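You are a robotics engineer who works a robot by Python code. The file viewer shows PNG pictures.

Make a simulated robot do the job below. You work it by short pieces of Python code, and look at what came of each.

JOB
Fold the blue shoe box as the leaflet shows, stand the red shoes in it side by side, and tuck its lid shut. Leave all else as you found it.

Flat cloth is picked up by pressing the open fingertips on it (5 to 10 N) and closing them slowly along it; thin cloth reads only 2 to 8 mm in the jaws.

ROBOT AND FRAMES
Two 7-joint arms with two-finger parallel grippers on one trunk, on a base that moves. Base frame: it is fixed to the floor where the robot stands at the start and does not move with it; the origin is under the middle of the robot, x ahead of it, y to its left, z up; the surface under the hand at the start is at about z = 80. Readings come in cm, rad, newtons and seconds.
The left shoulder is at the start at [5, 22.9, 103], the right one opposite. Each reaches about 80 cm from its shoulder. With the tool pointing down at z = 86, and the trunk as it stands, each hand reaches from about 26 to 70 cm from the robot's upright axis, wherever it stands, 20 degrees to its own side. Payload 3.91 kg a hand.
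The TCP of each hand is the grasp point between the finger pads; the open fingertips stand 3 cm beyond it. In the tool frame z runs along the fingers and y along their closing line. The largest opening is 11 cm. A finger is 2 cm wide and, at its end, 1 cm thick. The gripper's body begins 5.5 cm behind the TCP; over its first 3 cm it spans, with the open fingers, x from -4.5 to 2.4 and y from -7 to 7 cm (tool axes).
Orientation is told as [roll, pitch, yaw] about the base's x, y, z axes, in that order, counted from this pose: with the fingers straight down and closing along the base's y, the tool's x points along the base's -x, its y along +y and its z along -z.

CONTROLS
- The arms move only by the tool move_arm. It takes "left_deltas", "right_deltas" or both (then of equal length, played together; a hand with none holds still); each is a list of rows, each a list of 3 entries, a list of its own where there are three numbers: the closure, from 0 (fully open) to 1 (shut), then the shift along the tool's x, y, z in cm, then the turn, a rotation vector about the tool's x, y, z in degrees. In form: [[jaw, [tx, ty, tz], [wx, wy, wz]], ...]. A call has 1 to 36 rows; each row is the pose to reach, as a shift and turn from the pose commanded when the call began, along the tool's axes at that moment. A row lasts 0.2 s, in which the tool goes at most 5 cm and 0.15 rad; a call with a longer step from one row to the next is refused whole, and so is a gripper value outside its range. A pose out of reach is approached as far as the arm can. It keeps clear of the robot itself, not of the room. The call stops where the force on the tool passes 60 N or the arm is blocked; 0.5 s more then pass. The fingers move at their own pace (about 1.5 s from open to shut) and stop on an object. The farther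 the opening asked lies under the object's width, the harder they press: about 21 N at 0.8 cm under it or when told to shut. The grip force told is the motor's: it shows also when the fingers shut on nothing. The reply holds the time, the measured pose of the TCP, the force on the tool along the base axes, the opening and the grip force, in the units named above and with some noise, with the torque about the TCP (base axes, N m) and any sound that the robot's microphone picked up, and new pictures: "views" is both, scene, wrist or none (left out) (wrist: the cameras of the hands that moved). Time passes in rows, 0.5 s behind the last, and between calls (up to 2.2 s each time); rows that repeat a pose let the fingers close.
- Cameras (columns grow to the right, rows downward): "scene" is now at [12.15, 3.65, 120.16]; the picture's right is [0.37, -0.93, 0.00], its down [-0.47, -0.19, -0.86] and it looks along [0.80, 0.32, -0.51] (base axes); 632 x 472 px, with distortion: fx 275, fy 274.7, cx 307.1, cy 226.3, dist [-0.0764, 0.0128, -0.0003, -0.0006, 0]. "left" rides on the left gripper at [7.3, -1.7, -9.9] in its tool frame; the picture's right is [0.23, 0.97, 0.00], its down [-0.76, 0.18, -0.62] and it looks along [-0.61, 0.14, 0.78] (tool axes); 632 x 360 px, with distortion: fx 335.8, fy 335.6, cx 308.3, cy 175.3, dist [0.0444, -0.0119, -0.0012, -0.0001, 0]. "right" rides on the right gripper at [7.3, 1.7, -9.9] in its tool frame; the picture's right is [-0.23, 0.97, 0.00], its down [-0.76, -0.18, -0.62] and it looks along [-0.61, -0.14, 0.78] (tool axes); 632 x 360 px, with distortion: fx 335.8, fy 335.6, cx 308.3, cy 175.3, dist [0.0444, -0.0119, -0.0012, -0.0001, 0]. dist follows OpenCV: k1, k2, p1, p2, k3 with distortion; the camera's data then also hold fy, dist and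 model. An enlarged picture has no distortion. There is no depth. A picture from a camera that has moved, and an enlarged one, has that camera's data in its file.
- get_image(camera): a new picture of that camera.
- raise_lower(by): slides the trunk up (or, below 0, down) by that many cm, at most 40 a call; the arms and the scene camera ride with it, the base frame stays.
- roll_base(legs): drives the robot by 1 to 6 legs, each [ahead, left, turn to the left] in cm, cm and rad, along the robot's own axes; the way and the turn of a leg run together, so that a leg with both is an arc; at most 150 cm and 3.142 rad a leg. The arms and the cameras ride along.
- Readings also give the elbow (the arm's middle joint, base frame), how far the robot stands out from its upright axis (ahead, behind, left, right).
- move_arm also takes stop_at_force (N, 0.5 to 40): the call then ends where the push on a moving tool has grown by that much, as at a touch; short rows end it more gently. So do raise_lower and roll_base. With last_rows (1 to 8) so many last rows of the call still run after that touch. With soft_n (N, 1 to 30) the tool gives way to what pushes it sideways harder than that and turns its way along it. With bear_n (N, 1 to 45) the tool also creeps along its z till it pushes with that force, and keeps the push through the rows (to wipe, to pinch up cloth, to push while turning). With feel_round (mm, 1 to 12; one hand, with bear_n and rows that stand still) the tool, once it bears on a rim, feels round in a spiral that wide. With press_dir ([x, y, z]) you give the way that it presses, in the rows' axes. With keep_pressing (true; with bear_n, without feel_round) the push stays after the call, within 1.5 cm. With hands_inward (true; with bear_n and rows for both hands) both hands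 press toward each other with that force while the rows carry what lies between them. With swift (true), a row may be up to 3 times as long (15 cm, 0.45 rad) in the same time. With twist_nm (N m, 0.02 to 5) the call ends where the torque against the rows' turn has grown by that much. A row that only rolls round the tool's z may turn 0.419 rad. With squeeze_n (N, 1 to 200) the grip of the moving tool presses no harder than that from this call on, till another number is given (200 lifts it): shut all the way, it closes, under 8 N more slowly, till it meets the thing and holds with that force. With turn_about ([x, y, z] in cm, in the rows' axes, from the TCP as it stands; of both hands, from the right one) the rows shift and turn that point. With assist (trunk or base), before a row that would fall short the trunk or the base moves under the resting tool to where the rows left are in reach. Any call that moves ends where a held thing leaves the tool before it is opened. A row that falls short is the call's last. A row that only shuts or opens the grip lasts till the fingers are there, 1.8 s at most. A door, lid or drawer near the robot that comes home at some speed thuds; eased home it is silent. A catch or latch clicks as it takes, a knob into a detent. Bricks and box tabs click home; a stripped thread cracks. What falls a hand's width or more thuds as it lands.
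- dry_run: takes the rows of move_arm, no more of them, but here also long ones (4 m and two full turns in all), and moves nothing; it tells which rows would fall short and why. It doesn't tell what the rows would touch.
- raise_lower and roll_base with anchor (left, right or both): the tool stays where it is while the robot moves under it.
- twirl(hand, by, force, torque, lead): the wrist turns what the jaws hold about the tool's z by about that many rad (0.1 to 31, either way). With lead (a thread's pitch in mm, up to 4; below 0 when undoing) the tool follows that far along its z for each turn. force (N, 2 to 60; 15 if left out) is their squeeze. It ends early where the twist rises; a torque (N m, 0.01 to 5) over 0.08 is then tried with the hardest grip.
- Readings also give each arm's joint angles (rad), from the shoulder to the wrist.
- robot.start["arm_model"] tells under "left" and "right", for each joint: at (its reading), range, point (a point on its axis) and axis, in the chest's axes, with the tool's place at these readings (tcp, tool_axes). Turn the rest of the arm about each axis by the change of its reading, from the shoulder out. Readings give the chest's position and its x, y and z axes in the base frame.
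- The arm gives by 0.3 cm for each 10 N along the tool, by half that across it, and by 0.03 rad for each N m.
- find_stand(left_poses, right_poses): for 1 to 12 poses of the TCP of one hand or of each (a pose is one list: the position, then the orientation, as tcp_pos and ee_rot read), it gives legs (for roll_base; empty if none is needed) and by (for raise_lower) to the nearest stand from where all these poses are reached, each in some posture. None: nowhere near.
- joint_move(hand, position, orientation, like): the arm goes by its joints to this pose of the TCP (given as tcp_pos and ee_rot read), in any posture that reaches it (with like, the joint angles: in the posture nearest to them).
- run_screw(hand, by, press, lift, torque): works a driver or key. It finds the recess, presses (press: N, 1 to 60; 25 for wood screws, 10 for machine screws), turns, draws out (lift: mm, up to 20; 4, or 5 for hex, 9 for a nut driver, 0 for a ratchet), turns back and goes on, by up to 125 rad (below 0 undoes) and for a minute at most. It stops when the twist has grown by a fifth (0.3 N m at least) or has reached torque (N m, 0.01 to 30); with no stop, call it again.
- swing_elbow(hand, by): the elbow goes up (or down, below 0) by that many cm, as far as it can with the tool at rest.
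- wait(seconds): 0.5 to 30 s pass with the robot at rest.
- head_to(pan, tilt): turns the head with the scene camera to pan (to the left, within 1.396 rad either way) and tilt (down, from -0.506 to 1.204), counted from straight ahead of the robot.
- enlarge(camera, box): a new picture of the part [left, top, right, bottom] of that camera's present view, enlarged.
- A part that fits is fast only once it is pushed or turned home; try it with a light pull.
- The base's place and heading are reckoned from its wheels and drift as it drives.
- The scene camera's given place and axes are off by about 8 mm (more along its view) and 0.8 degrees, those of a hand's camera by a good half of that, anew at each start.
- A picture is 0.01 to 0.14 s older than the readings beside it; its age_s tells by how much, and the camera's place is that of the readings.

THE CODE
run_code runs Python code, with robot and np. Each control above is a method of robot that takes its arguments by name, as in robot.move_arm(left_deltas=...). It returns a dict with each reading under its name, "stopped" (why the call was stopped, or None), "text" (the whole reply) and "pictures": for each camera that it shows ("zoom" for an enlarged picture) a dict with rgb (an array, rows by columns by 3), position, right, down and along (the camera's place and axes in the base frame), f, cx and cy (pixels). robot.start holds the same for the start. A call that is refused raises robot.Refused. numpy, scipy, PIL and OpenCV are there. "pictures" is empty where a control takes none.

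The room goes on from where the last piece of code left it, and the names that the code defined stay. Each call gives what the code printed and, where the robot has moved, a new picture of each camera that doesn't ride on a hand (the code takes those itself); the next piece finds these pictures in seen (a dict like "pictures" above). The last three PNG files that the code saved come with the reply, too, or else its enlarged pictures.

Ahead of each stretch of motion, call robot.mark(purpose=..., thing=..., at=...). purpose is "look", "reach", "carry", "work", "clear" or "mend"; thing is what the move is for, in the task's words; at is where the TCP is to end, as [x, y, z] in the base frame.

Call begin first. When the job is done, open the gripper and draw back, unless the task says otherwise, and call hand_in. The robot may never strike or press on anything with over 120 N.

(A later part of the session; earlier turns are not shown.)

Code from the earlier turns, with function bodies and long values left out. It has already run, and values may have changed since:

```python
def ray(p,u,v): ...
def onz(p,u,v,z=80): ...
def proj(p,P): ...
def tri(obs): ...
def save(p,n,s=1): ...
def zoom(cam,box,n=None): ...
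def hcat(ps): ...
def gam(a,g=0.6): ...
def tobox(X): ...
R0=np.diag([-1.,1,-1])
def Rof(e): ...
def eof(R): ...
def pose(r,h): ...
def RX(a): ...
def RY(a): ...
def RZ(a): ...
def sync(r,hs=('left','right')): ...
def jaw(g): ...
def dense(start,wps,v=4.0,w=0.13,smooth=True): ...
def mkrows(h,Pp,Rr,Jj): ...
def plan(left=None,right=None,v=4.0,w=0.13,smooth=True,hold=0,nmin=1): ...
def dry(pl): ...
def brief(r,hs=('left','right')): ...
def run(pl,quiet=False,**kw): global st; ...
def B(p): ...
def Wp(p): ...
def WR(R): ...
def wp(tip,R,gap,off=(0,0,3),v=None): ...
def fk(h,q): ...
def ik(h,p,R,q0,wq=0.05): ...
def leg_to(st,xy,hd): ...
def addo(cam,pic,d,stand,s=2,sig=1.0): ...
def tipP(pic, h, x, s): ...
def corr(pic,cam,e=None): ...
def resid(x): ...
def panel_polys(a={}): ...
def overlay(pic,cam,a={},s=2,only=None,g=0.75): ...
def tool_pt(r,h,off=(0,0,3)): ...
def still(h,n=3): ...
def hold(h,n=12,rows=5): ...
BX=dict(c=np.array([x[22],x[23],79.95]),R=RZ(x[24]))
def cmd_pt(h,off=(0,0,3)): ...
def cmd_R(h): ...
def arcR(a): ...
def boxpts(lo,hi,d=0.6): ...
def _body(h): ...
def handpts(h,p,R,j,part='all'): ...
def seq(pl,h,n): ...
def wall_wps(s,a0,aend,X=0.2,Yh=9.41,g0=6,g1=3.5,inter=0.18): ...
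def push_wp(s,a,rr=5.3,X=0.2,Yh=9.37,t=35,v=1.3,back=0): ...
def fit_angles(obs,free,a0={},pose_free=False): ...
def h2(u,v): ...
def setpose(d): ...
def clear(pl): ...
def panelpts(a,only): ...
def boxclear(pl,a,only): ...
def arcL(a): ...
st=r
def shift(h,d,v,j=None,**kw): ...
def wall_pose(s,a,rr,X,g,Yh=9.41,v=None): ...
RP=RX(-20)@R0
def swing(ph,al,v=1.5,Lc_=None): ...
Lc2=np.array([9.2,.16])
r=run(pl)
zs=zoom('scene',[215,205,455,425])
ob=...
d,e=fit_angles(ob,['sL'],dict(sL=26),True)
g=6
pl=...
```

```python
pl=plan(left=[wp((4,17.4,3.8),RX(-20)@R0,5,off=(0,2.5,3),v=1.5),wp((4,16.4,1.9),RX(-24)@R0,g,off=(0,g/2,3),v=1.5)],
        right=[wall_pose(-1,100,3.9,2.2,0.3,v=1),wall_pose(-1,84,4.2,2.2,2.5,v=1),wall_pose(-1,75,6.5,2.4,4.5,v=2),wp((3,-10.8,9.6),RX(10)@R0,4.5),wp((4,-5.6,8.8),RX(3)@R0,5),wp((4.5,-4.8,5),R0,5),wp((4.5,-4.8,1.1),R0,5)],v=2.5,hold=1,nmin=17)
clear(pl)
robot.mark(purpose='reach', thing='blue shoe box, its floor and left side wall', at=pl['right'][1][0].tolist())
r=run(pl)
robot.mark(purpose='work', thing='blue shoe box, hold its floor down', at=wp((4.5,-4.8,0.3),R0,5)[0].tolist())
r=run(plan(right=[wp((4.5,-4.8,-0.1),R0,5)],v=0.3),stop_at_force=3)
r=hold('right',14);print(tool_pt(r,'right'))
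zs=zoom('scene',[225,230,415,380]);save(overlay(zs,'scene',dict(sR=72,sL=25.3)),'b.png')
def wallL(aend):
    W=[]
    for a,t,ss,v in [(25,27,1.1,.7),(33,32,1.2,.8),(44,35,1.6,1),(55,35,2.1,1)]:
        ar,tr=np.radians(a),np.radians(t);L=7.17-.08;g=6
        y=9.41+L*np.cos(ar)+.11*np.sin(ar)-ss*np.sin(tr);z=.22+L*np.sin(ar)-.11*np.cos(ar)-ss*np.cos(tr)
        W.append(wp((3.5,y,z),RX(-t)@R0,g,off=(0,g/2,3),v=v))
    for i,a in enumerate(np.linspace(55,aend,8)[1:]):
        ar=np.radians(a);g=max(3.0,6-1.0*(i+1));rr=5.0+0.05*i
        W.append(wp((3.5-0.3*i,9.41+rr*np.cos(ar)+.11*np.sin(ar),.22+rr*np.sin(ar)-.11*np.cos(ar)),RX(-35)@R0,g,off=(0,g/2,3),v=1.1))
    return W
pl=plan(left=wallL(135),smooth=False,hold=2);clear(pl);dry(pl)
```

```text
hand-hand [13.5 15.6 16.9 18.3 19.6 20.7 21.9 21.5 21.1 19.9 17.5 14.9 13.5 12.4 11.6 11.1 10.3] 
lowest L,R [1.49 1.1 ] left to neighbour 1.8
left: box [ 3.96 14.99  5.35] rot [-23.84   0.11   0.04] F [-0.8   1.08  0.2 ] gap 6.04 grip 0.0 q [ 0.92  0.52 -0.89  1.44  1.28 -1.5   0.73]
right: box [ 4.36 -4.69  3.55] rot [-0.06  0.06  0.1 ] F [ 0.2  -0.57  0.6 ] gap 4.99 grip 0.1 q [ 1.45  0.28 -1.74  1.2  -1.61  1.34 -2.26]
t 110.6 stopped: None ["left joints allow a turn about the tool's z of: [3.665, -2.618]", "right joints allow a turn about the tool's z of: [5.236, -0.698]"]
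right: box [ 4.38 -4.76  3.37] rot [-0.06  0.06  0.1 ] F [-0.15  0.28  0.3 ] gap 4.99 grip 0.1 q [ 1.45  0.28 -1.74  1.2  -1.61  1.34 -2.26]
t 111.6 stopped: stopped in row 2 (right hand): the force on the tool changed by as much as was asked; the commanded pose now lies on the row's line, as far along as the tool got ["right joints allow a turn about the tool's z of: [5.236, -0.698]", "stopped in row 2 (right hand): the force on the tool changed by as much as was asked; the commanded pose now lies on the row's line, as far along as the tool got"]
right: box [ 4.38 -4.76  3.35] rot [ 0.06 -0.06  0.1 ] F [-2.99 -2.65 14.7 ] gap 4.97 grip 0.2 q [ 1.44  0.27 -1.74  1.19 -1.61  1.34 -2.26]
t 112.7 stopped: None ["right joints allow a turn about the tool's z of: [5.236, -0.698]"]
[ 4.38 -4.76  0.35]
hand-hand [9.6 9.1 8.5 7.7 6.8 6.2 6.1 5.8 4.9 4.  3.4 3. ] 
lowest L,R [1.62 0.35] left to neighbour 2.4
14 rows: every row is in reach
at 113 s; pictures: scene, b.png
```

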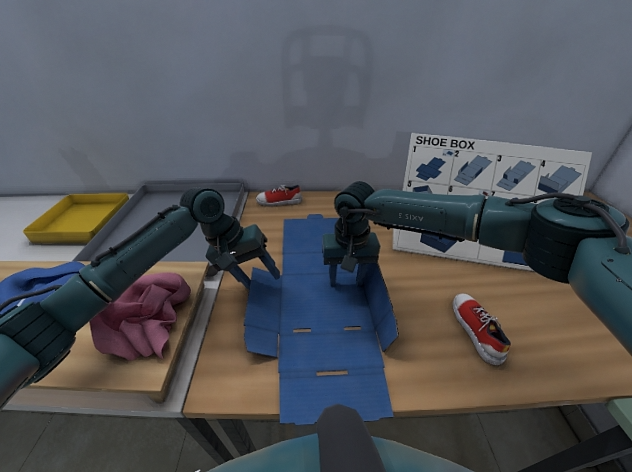

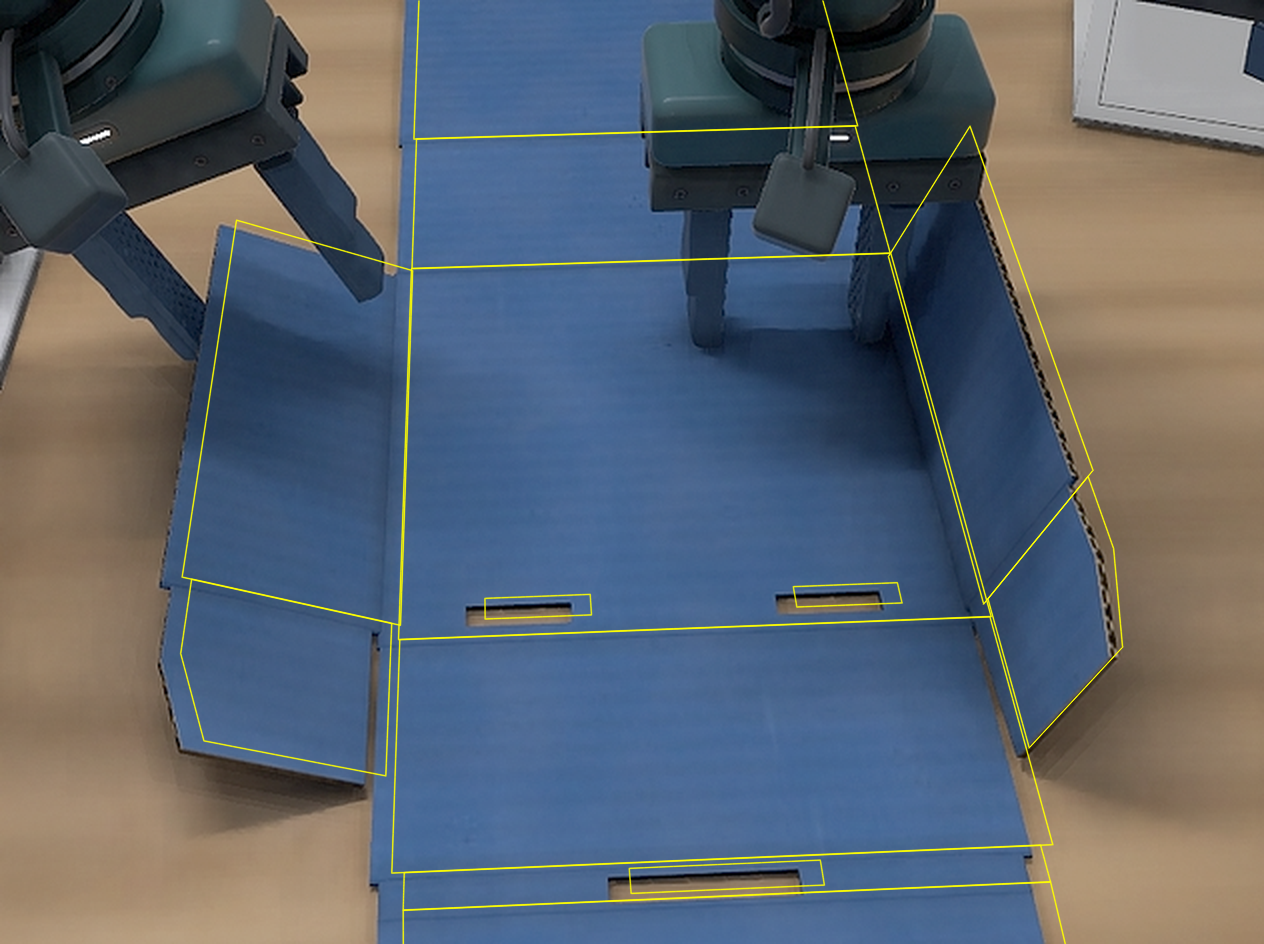

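```python
ob=[(zs,'scene',k,i,h2(*uv)) for k,i,uv in [('sL',2,(221,226)),('sL',3,(163,584)),('eL',2,(180,747)),('eL',1,(363,784)),('f',2,(370,883)),('f',1,(1031,855)),('slotL',1,(466,606)),('slotR',1,(879,592)),('sR',3,(1071,480)),('eR',2,(1110,657))]]
d,e=fit_angles(ob,['sL','sR'],dict(sL=26,sR=72),True);print(d,e);setpose(d[2:])
pl=plan(left=wallL(139),smooth=False,hold=3);clear(pl)
robot.mark(purpose='work', thing='blue shoe box, fold the left side wall up and crease it', at=pl['left'][1][0].tolist())
r=run(pl,views='wrist');brief(r,('right',));print(tool_pt(r,'left',(0,r['left_finger_gap']/2,3)))
zs=zoom('scene',[225,230,415,380]);save(overlay(zs,'scene',dict(sR=72,sL=139)),'b.png')
```

```text
[25.59 71.74 -0.27  0.59 -0.13] 2.912419932254579
box at [69.38  9.26 79.95] -10.020630100192008
hand-hand [10.   9.5  8.9  8.   7.1  6.7  6.6  6.   5.1  4.3  3.8  3.3] 
lowest L,R [1.64 0.35] left to neighbour 1.8
left: box [1.77 6.18 6.88] rot [-34.78  -0.11   0.34] F [3.1 4.3 3.4] gap 3.02 grip 0.6 q [ 0.86  0.42 -0.85  1.52  1.29 -1.39  0.84]
t 115.8 stopped: None ["left joints allow a turn about the tool's z of: [3.84, -2.793]"]
right: box [ 4.68 -5.34  3.35] rot [-0.06 -0.06  0.22] F [-2.6 -3.1 13.4] gap 4.97 grip 0.1 q [ 1.44  0.27 -1.74  1.19 -1.61  1.34 -2.26]
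t 115.8 stopped: None ["left joints allow a turn about the tool's z of: [3.84, -2.793]"]
[1.78 5.71 3.55]
at 116 s; pictures: scene, b.png
```

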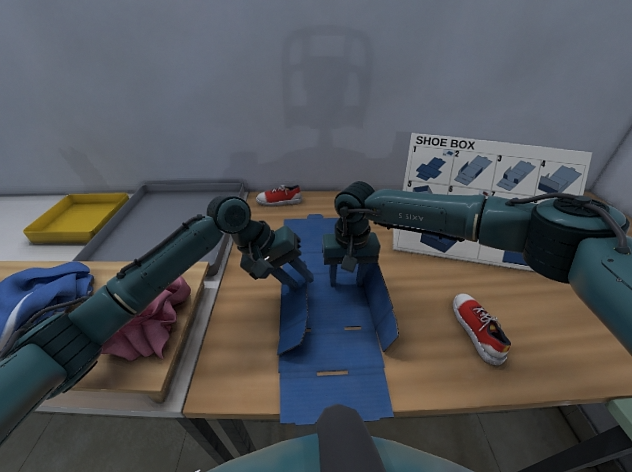

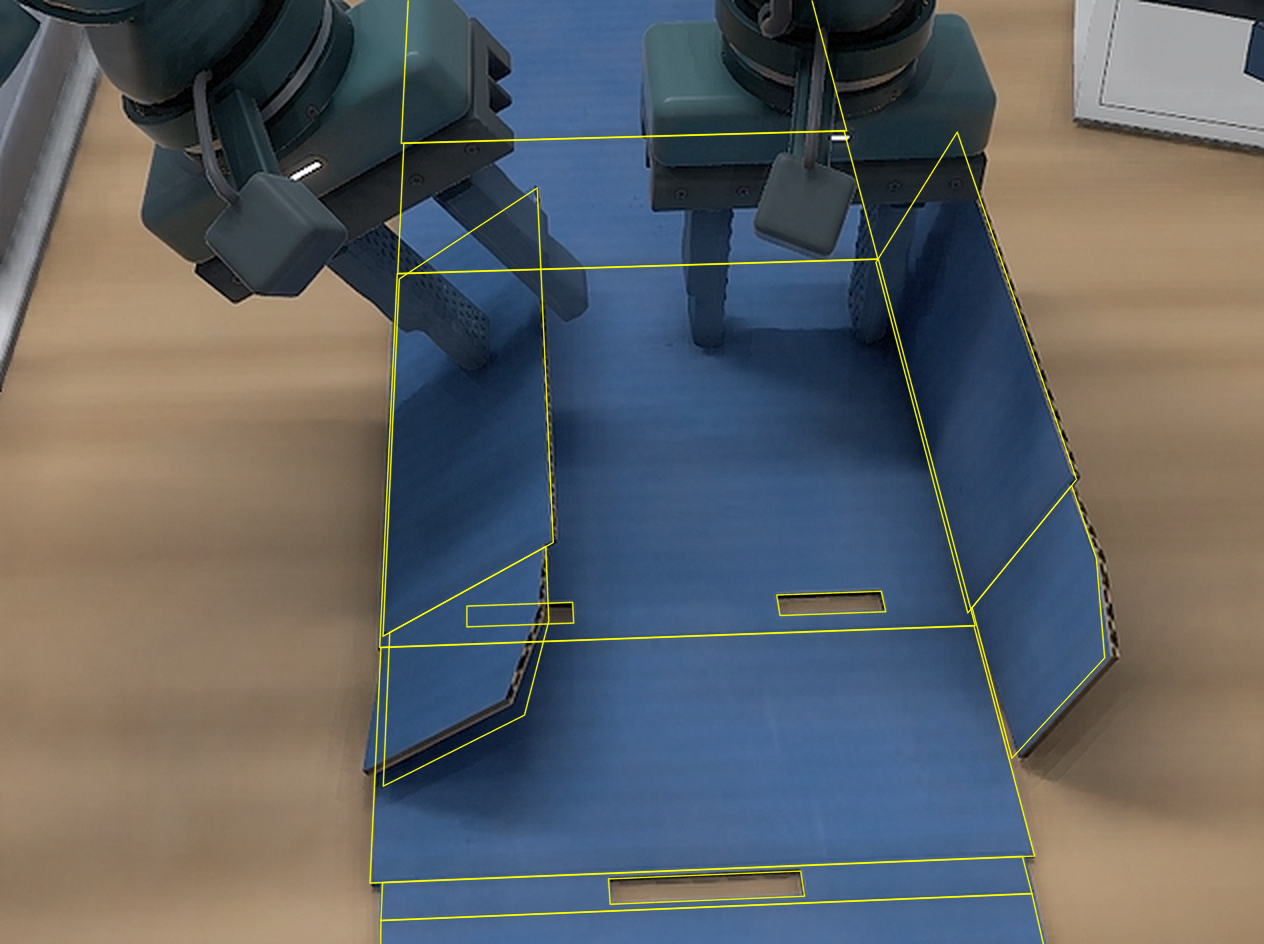

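```python
def ear_wp(s,psi,g,Rr=3.6,a=82,h=1.4,v=1.3):
    ar,pr=np.radians(a),np.radians(psi);w_=np.array([0,s*np.cos(ar),np.sin(ar)]);n_=np.array([0,-s*np.sin(ar),np.cos(ar)])
    Cc=np.array([-7.39,s*9.41,.1])+h*w_+Rr*(np.array([-np.cos(pr),0,0])+np.sin(pr)*n_)
    return wp(Cc,RX(-s*(90-a))@R0,g,off=(0,-s*(g/2+.6),3),v=v)
def outp(s,a,rr,X,g,t=35,v=1.2):
    ar=np.radians(a);return wp((X,s*(9.41+rr*np.cos(ar)+.11*np.sin(ar)),.22+rr*np.sin(ar)-.11*np.cos(ar)),RX(-s*t)@R0,g,off=(0,s*g/2,3),v=v)
g=6.0
W=[outp(1,120,5.3,1.5,3),outp(1,100,5.4,1,3),outp(1,80,5.6,0.5,3,32),outp(1,66,6.2,-.5,3,26),wp((-3,15,7.6),RX(-17)@R0,3.5,off=(0,1.75,3),v=2),wp((-7.5,13.6,8.6),RX(-10)@R0,4.5,off=(0,-2.85,3),v=2.5),wp((-10.6,13.7,5.5),RX(-8)@R0,g,off=(0,-g/2-.6,3),v=2.5),wp((-10.8,13.4,1.6),RX(-8)@R0,g,off=(0,-g/2-.6,3),v=2)]
pl=plan(left=W,hold=1);clear(pl);boxclear(pl,dict(sL=70),['sL','eL']);dry(pl)
```

```text
hand-hand [ 3.8  4.5  5.4  6.5  7.7  8.8 10.1 11.7 13.5 14.4 14.9 15.3 15.2 15.1] 
lowest L,R [0.54 0.35] left to neighbour 1.6
left to ['sL', 'eL'] [1.5 1.  0.4 0.1 0.1 0.5 1.7 1.7 1.9 2.2 2.  1.8 1.4 1.4]
15 rows: every row is in reach
at 116 s; pictures: scene
```

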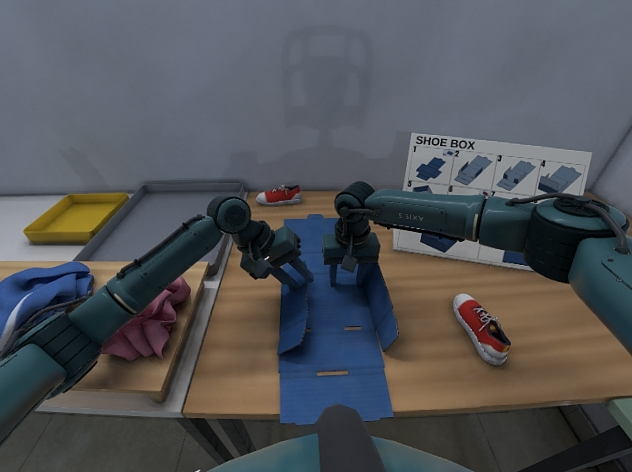

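```python
robot.mark(purpose='reach', thing='blue shoe box, left ear', at=pl['left'][1][0].tolist())
r=run(pl,views='wrist')
zs=zoom('scene',[225,230,415,380]);save(overlay(zs,'scene',dict(sR=72,sL=70)),'b.png')
save(overlay(r['pictures']['left'],'left',dict(sR=72,sL=70)),'a.png')
pl=plan(left=[ear_wp(1,p,g) for p in (-25,0,25,50,75,100,118)],hold=1);clear(pl);dry(pl)
```

```text
left: box [-10.9   17.47   3.63] rot [-7.96  0.17 -0.18] F [-1.   -0.08  0.  ] gap 5.97 grip 0.0 q [ 0.77  0.75 -1.01  2.07  1.11 -1.66  1.15]
t 119.8 stopped: None ["left joints allow a turn about the tool's z of: [4.189, -2.094]"]
hand-hand [13.9 12.7 11.6 10.4  9.2  8.1  7.5  7.5  7.9] 
lowest L,R [0.22 0.35] left to neighbour 2.5
10 rows: every row is in reach
at 120 s; pictures: scene, b.png, a.png
```

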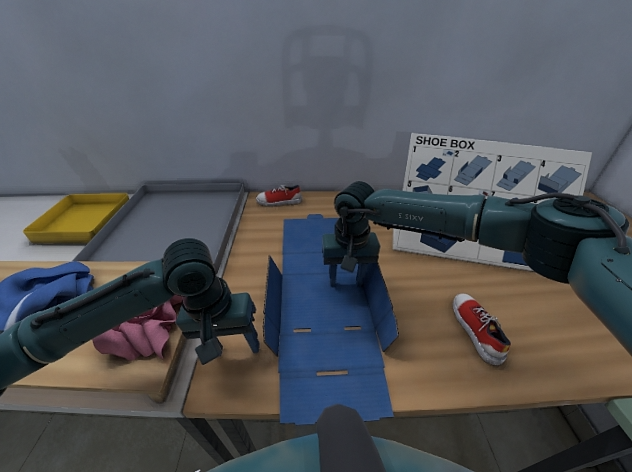

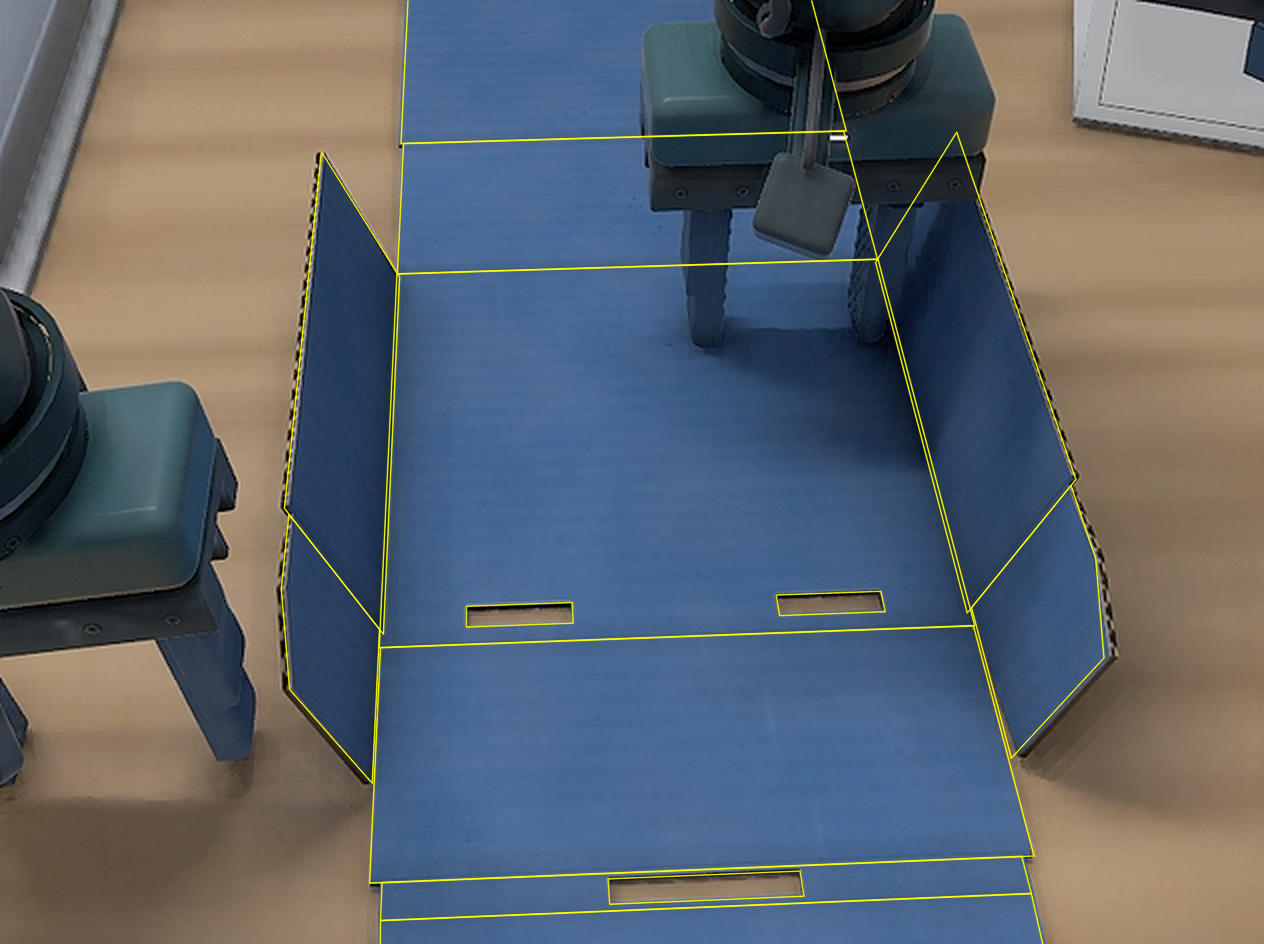

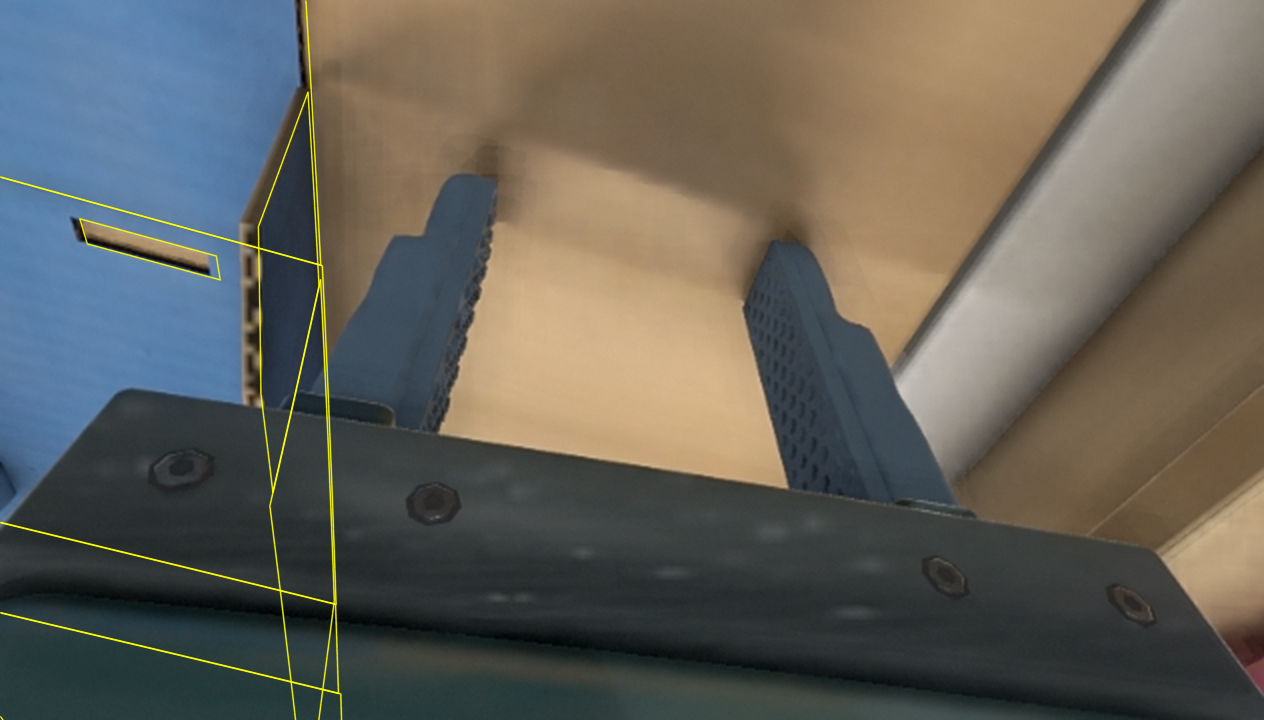

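```python
pl=plan(left=[ear_wp(1,p,g,h=1.8,v=1.1) for p in (-25,0,25,50,75,100,120)],hold=1)
robot.mark(purpose='work', thing='blue shoe box, fold the left ear in', at=pl['left'][1][0].tolist())
r=run(pl,views='wrist');brief(r,('right',))
zs=zoom('scene',[225,230,415,380]);save(overlay(zs,'scene',dict(sR=72,sL=75,eL=135)),'b.png')
save(overlay(r['pictures']['left'],'left',dict(sR=72,sL=75,eL=135)),'a.png')
```

```text
left: box [-5.55 10.56  4.41] rot [-8.14 -0.06 -0.41] F [-1.69  0.92 -0.6 ] gap 5.96 grip 0.0 q [ 0.89  0.49 -1.05  1.8   1.07 -1.7   1.13]
t 122.4 stopped: None ["left joints allow a turn about the tool's z of: [4.189, -2.094]"]
right: box [ 4.98 -5.04  3.36] rot [ 0.06 -0.46  0.05] F [ 4.81  0.34 14.4 ] gap 4.96 grip 0.2 q [ 1.44  0.27 -1.74  1.19 -1.62  1.33 -2.26]
t 122.4 stopped: None ["left joints allow a turn about the tool's z of: [4.189, -2.094]"]
at 122 s; pictures: scene, b.png, a.png
```

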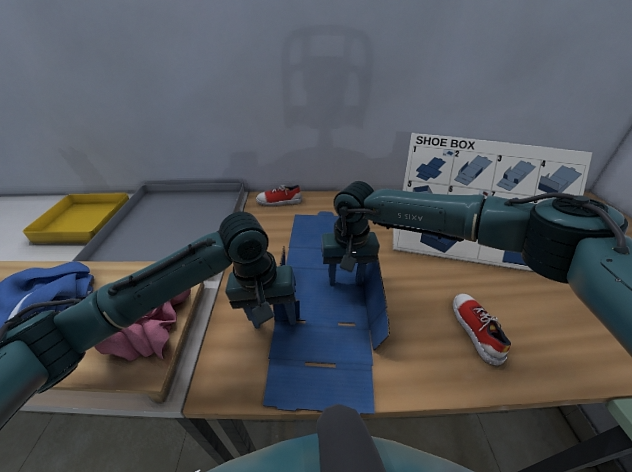

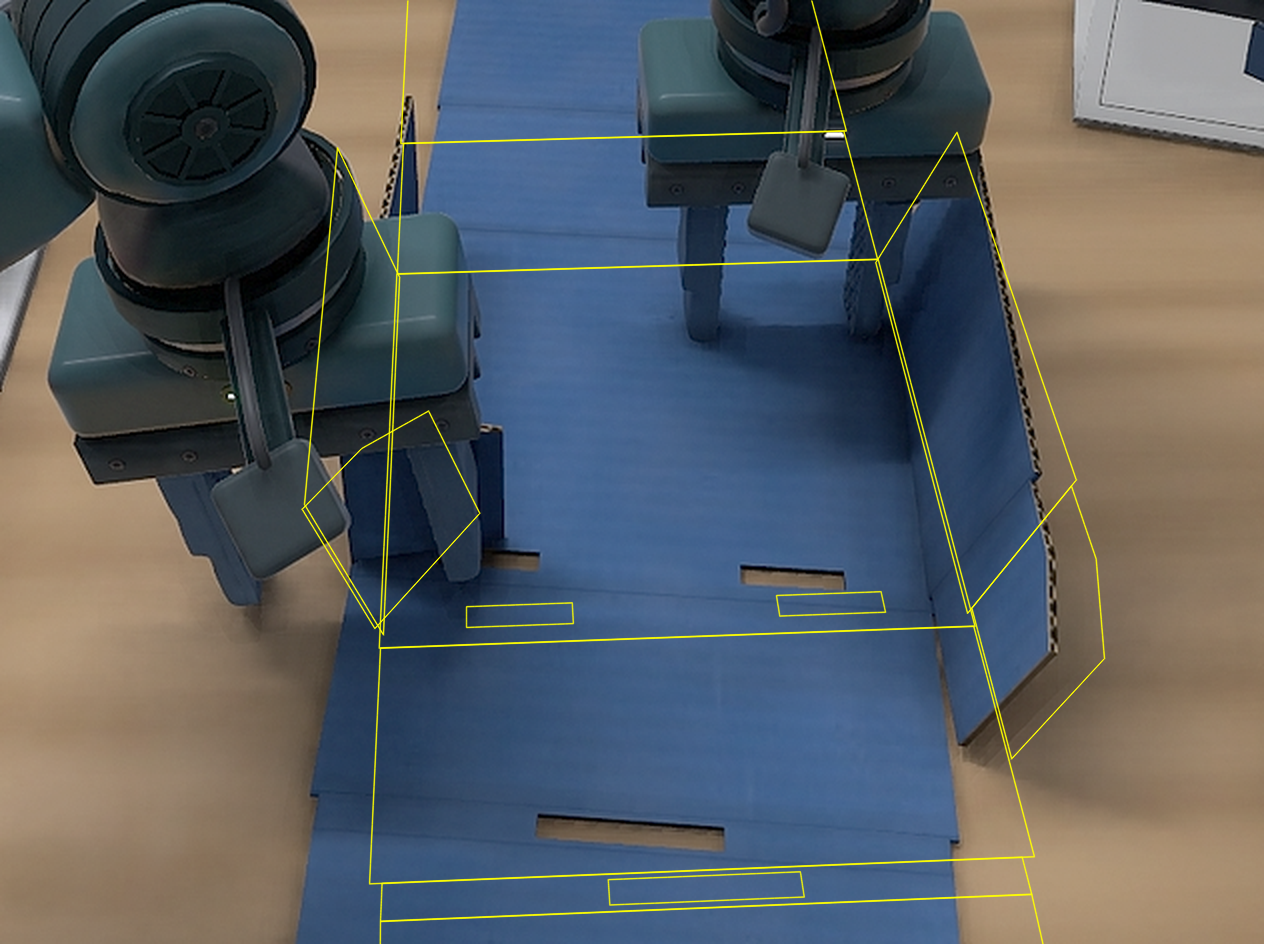

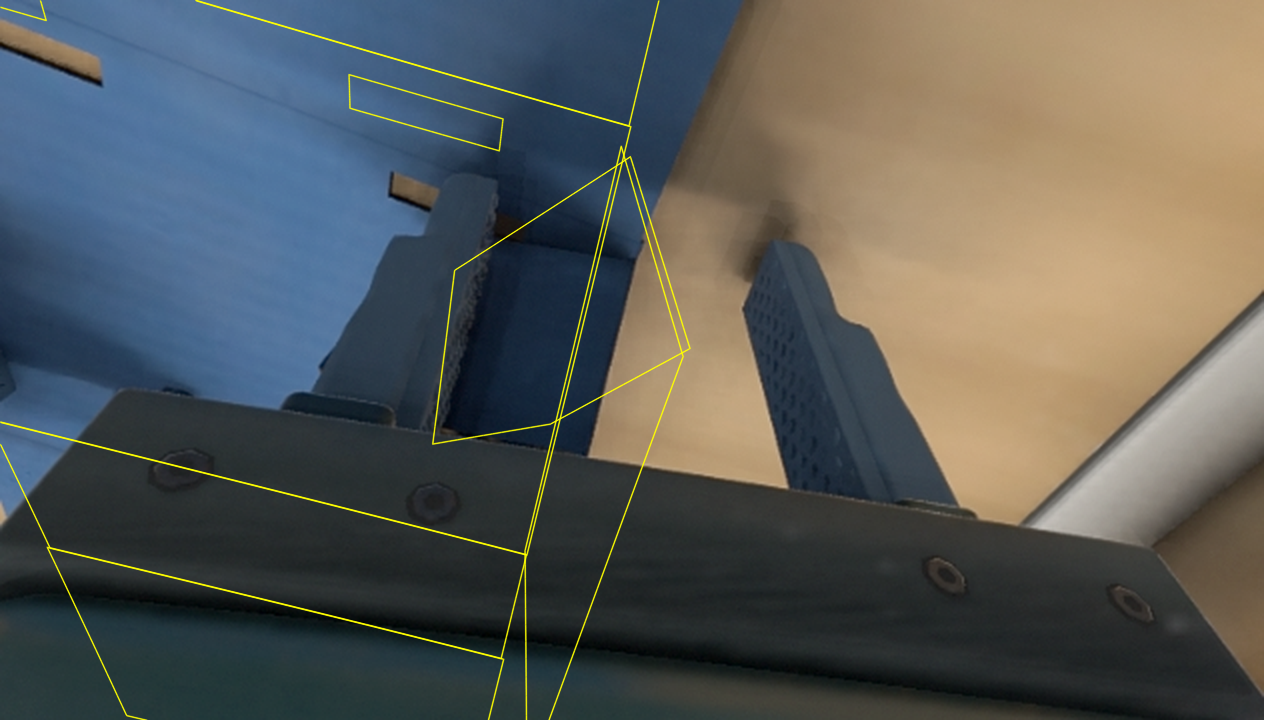

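```python
WL9=r['pictures']['left']
ob=[(zs,'scene',k,i,h2(*uv)) for k,i,uv in [('f',2,(311,794)),('f',1,(958,840)),('slotR',1,(844,571)),('slotR',0,(741,565)),('tslot',0,(724,828)),('tslot',3,(537,814)),('b',2,(440,104)),('sL',2,(411,97)),('eL',2,(501,427)),('eL',1,(503,540)),('sR',3,(1031,478))]]
d,e=fit_angles(ob,['sL','eL','sR'],dict(sL=85,eL=100,sR=72),True);print(d,e);setpose(d[3:])
A=dict(sL=d[0],eL=d[1],sR=d[2],eR=-3)
brief(st);print(tool_pt(st,'left',(0,-3,3)),st['left_moment'])
z1=zoom('left',[170,60,350,240]);save(overlay(z1,'left',A),'a.png')
z2=zoom('scene',[262,285,322,335]);save(overlay(z2,'scene',A,g=.55),'b.png')
z3=robot.get_image(camera='right')['pictures']['right'];save(overlay(z3,'right',A),'c.png')
```

```text
[ 90.84 103.22  72.95   1.47   0.23  -6.5 ] 2.1496643046322106
box at [70.87  9.23 79.95] -16.51963276305799
left: box [-8.15  9.47  4.41] rot [-8.14 -0.06  6.09] F [-1.78  0.72 -0.6 ] gap 5.96 grip 0.0 q [ 0.89  0.49 -1.05  1.8   1.07 -1.7   1.13]
right: box [ 4.09 -4.84  3.36] rot [ 0.06 -0.46  6.55] F [ 4.74  0.89 14.4 ] gap 4.96 grip 0.2 q [ 1.44  0.27 -1.74  1.19 -1.62  1.33 -2.26]
t 122.4 stopped: None ["left joints allow a turn about the tool's z of: [4.189, -2.094]"]
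[-7.78  6.1   1.86] [-0.05, -0.07, -0.06]
at 122 s; pictures: a.png, b.png, c.png
```

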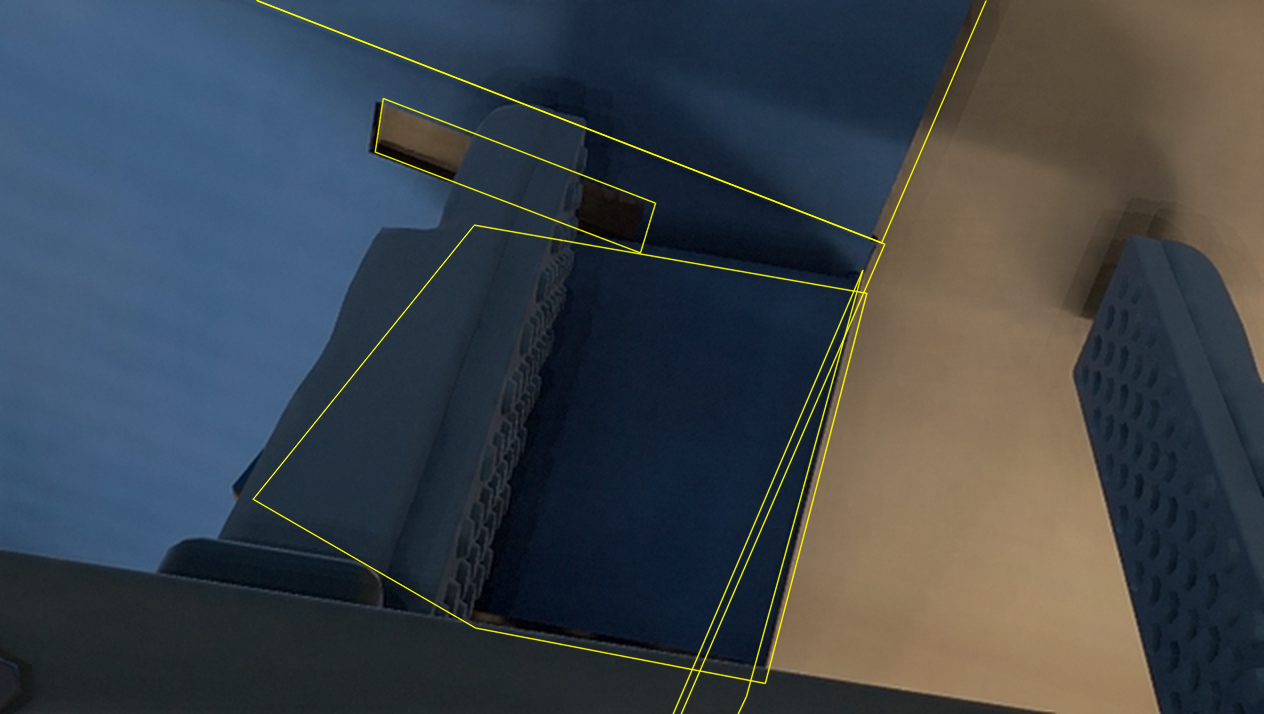

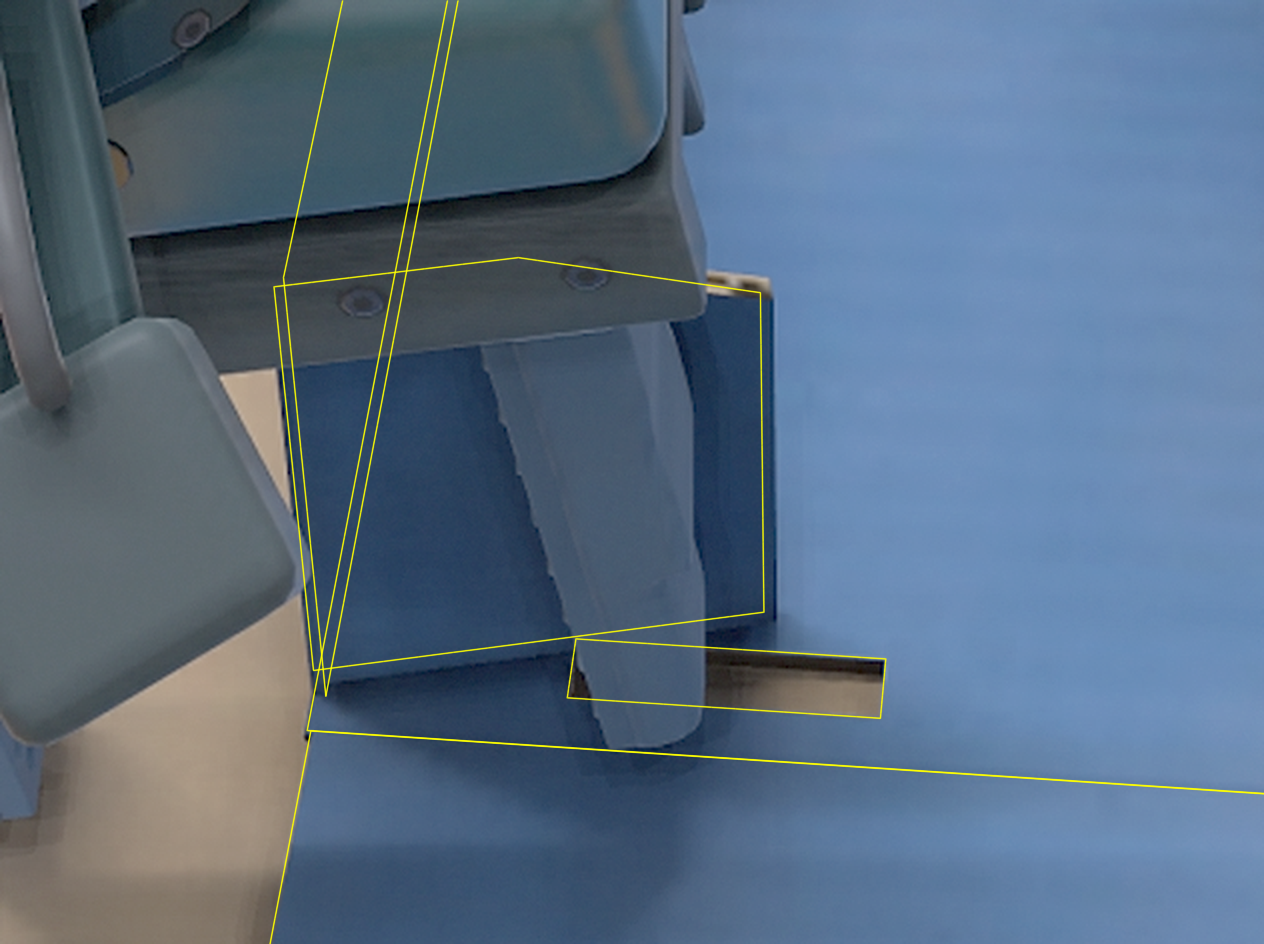

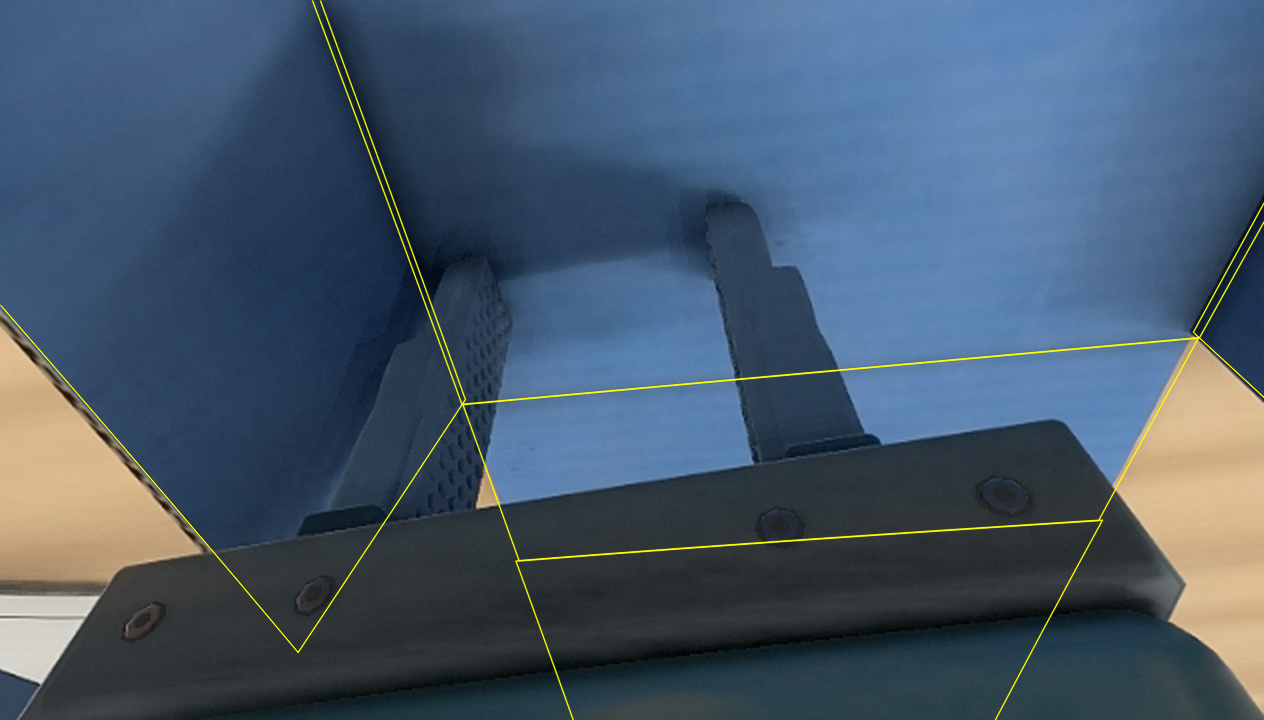

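```python
pl=plan(left=[ear_wp(1,p,gg,h=1.9,v=0.8,a=80) for p,gg in ((98,5.2),(116,3.9),(128,3.1),(138,2.5))],hold=2);clear(pl)
robot.mark(purpose='work', thing='blue shoe box, crease the left ear', at=pl['left'][1][0].tolist())
r=run(pl,views='wrist',stop_at_force=7);brief(r,('right',));print(tool_pt(r,'left',(0,-r['left_finger_gap']/2,3)))
A.update(sL=80,eL=152)
save(overlay(r['pictures']['left'],'left',A),'a.png')
zs=zoom('scene',[225,230,415,380]);save(overlay(zs,'scene',A),'b.png')
z3=robot.get_image(camera='right')['pictures']['right'];save(overlay(z3,'right',A),'c.png')
```

```text
hand-hand [8.  8.  7.4 6.9 6.6] 
lowest L,R [1.36 0.35] left to neighbour 7.4
left: box [-4.75  9.91  4.5 ] rot [-10.08   0.23  -0.15] F [-2.23 -0.56 -0.5 ] gap 2.47 grip 1.1 q [ 0.94  0.45 -1.03  1.64  1.13 -1.66  0.92]
t 124.4 stopped: None ["left joints allow a turn about the tool's z of: [4.014, -2.269]"]
right: box [ 4.09 -4.84  3.36] rot [ 0.06 -0.46  6.55] F [ 4.14 -0.23 14.  ] gap 4.96 grip 0.0 q [ 1.44  0.27 -1.74  1.19 -1.62  1.33 -2.26]
t 124.4 stopped: None ["left joints allow a turn about the tool's z of: [4.014, -2.269]"]
[-4.77  8.16  1.76]
at 125 s; pictures: scene, a.png, b.png, c.png
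```

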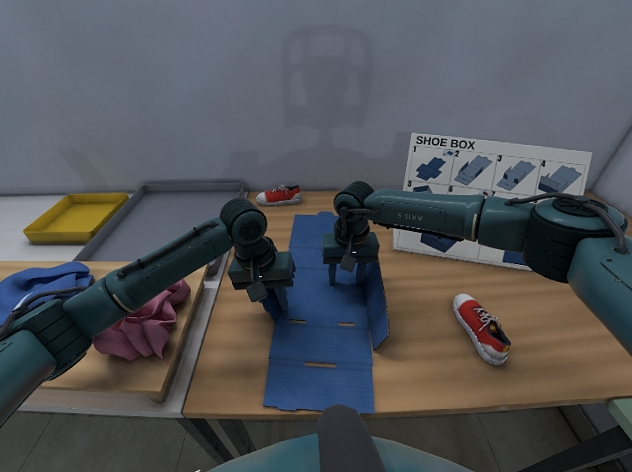

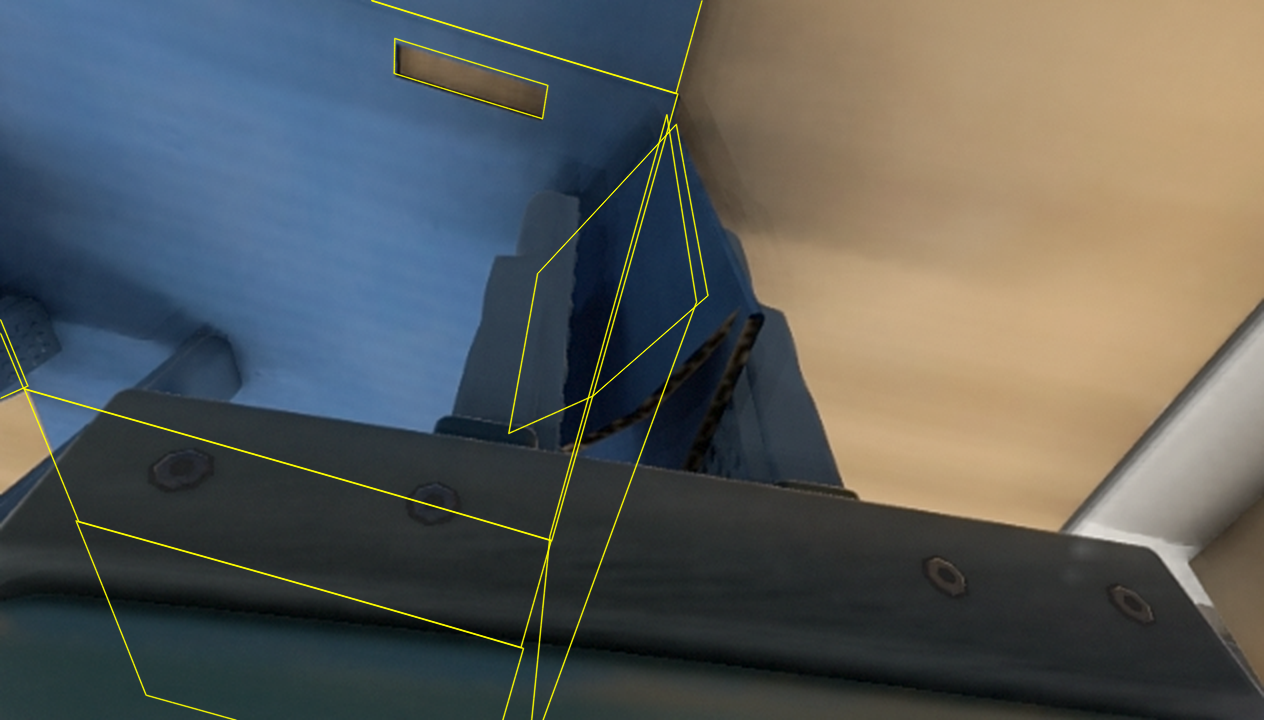

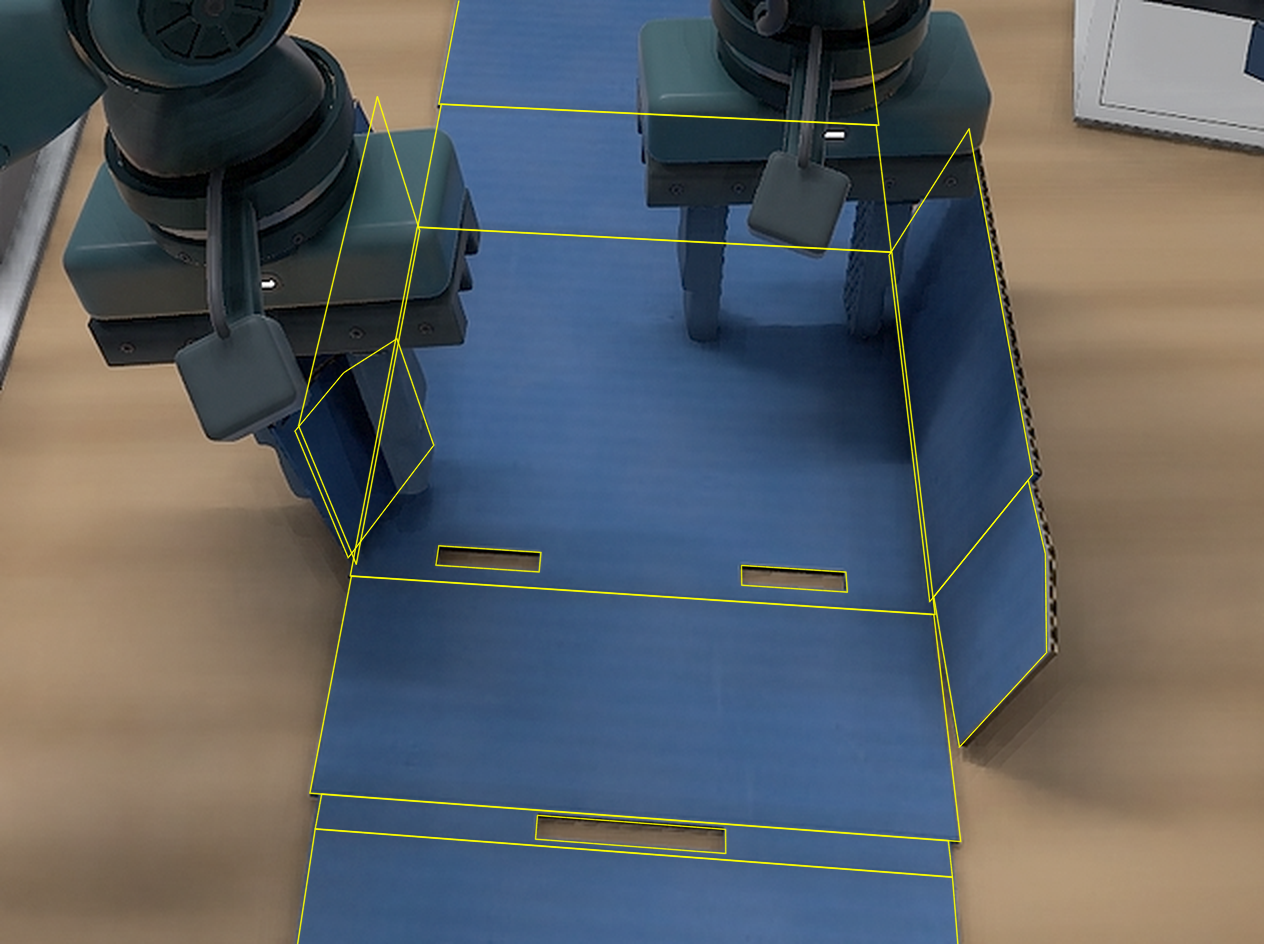

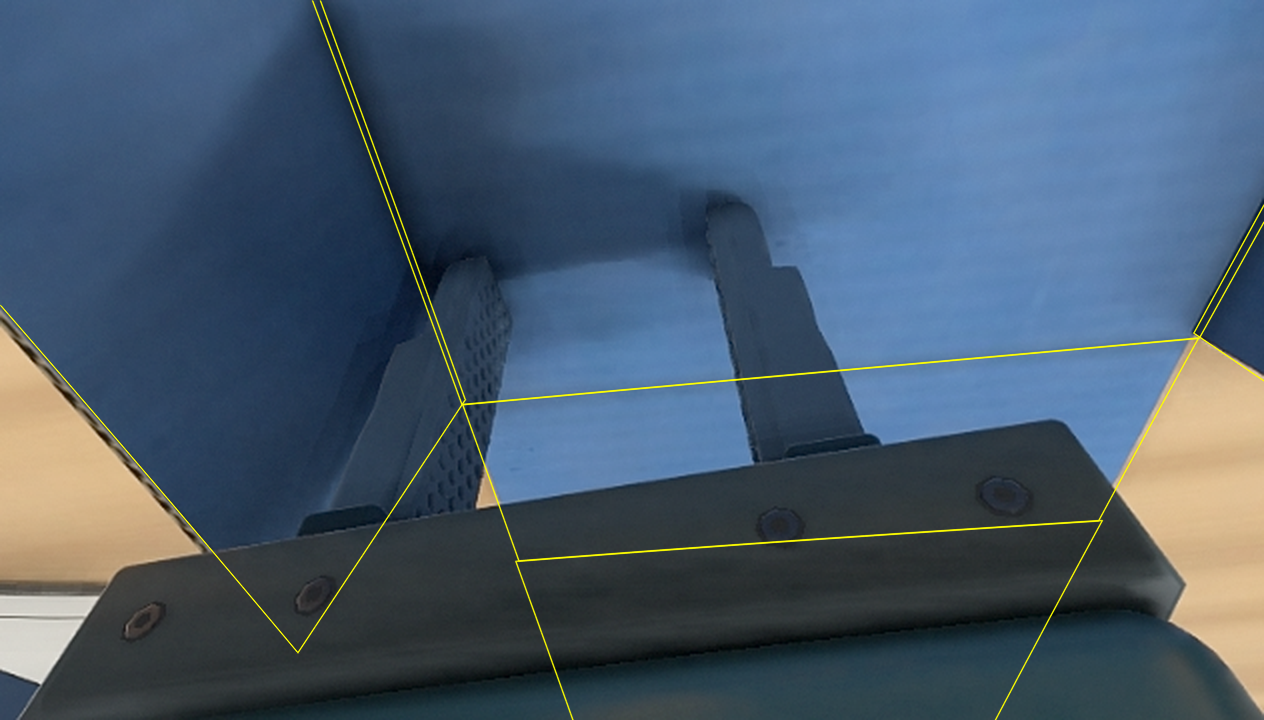

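```python
to=cmd_pt('left',(0,1.25,3));Rc=cmd_R('left')
pl=plan(left=[wp(to+[0,0.1,0],Rc,0.8,off=(0,.4,3),v=.4)],hold=2)
r=run(pl,squeeze_n=9,views='wrist');save(gam(r['pictures']['left']['rgb']),'a.png',1.5)
W=[ear_wp(1,p,gg,h=hh,v=1.2,a=78) for p,gg,hh in ((135,2.8,2.0),(112,4.2,2.6),(88,5.2,3.5),(62,5.5,5.0),(55,6,8.3))]
pl=plan(left=W,hold=1);clear(pl)
robot.mark(purpose='clear', thing='blue shoe box, left ear', at=pl['left'][1][0].tolist())
r=run(pl,squeeze_n=200,views='wrist')
A.update(sL=70,eL=85)
zs=zoom('scene',[225,230,415,425]);save(overlay(zs,'scene',A),'b.png')
save(overlay(r['pictures']['left'],'left',A),'c.png')
for dx in (-2.5,0,3):
  for t in (0,10):
    pl=plan(right=[wp((-10,-8,12),R0,11),wp((-24+dx,-1.5,-2),RY(-t)@R0,11,off=(0,5.5,3))]);print(dx,t,end=' ');dry(pl)
```

```text
left: box [-4.49 10.58  4.56] rot [-10.89   0.23  -0.55] F [ 0.86 -7.46 -0.2 ] gap 1.32 grip 5.7 q [ 0.93  0.47 -1.02  1.64  1.14 -1.65  0.9 ]
t 125.9 stopped: None ["left joints allow a turn about the tool's z of: [4.014, -2.269]"]
hand-hand [ 7.   7.3  8.   8.8  9.3  9.9 10.4 10.5 10.7] 
lowest L,R [1.65 0.35] left to neighbour 5.9
left: box [-9.34 12.6  10.69] rot [-11.97  -0.23   0.13] F [-0.74 -0.32  0.1 ] gap 6.24 grip 0.0 q [ 0.95  0.6  -0.94  1.92  1.26 -1.76  1.04]
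t 128.4 stopped: None ["left joints allow a turn about the tool's z of: [4.014, -2.094]"]
-2.5 0 12 rows: every row is in reach
-2.5 10 12 rows: every row is in reach
0 0 12 rows: every row is in reach
0 10 12 rows: every row is in reach
3 0 11 rows: every row is in reach
3 10 12 rows: every row is in reach
at 128 s; pictures: scene, a.png, b.png, c.png
```

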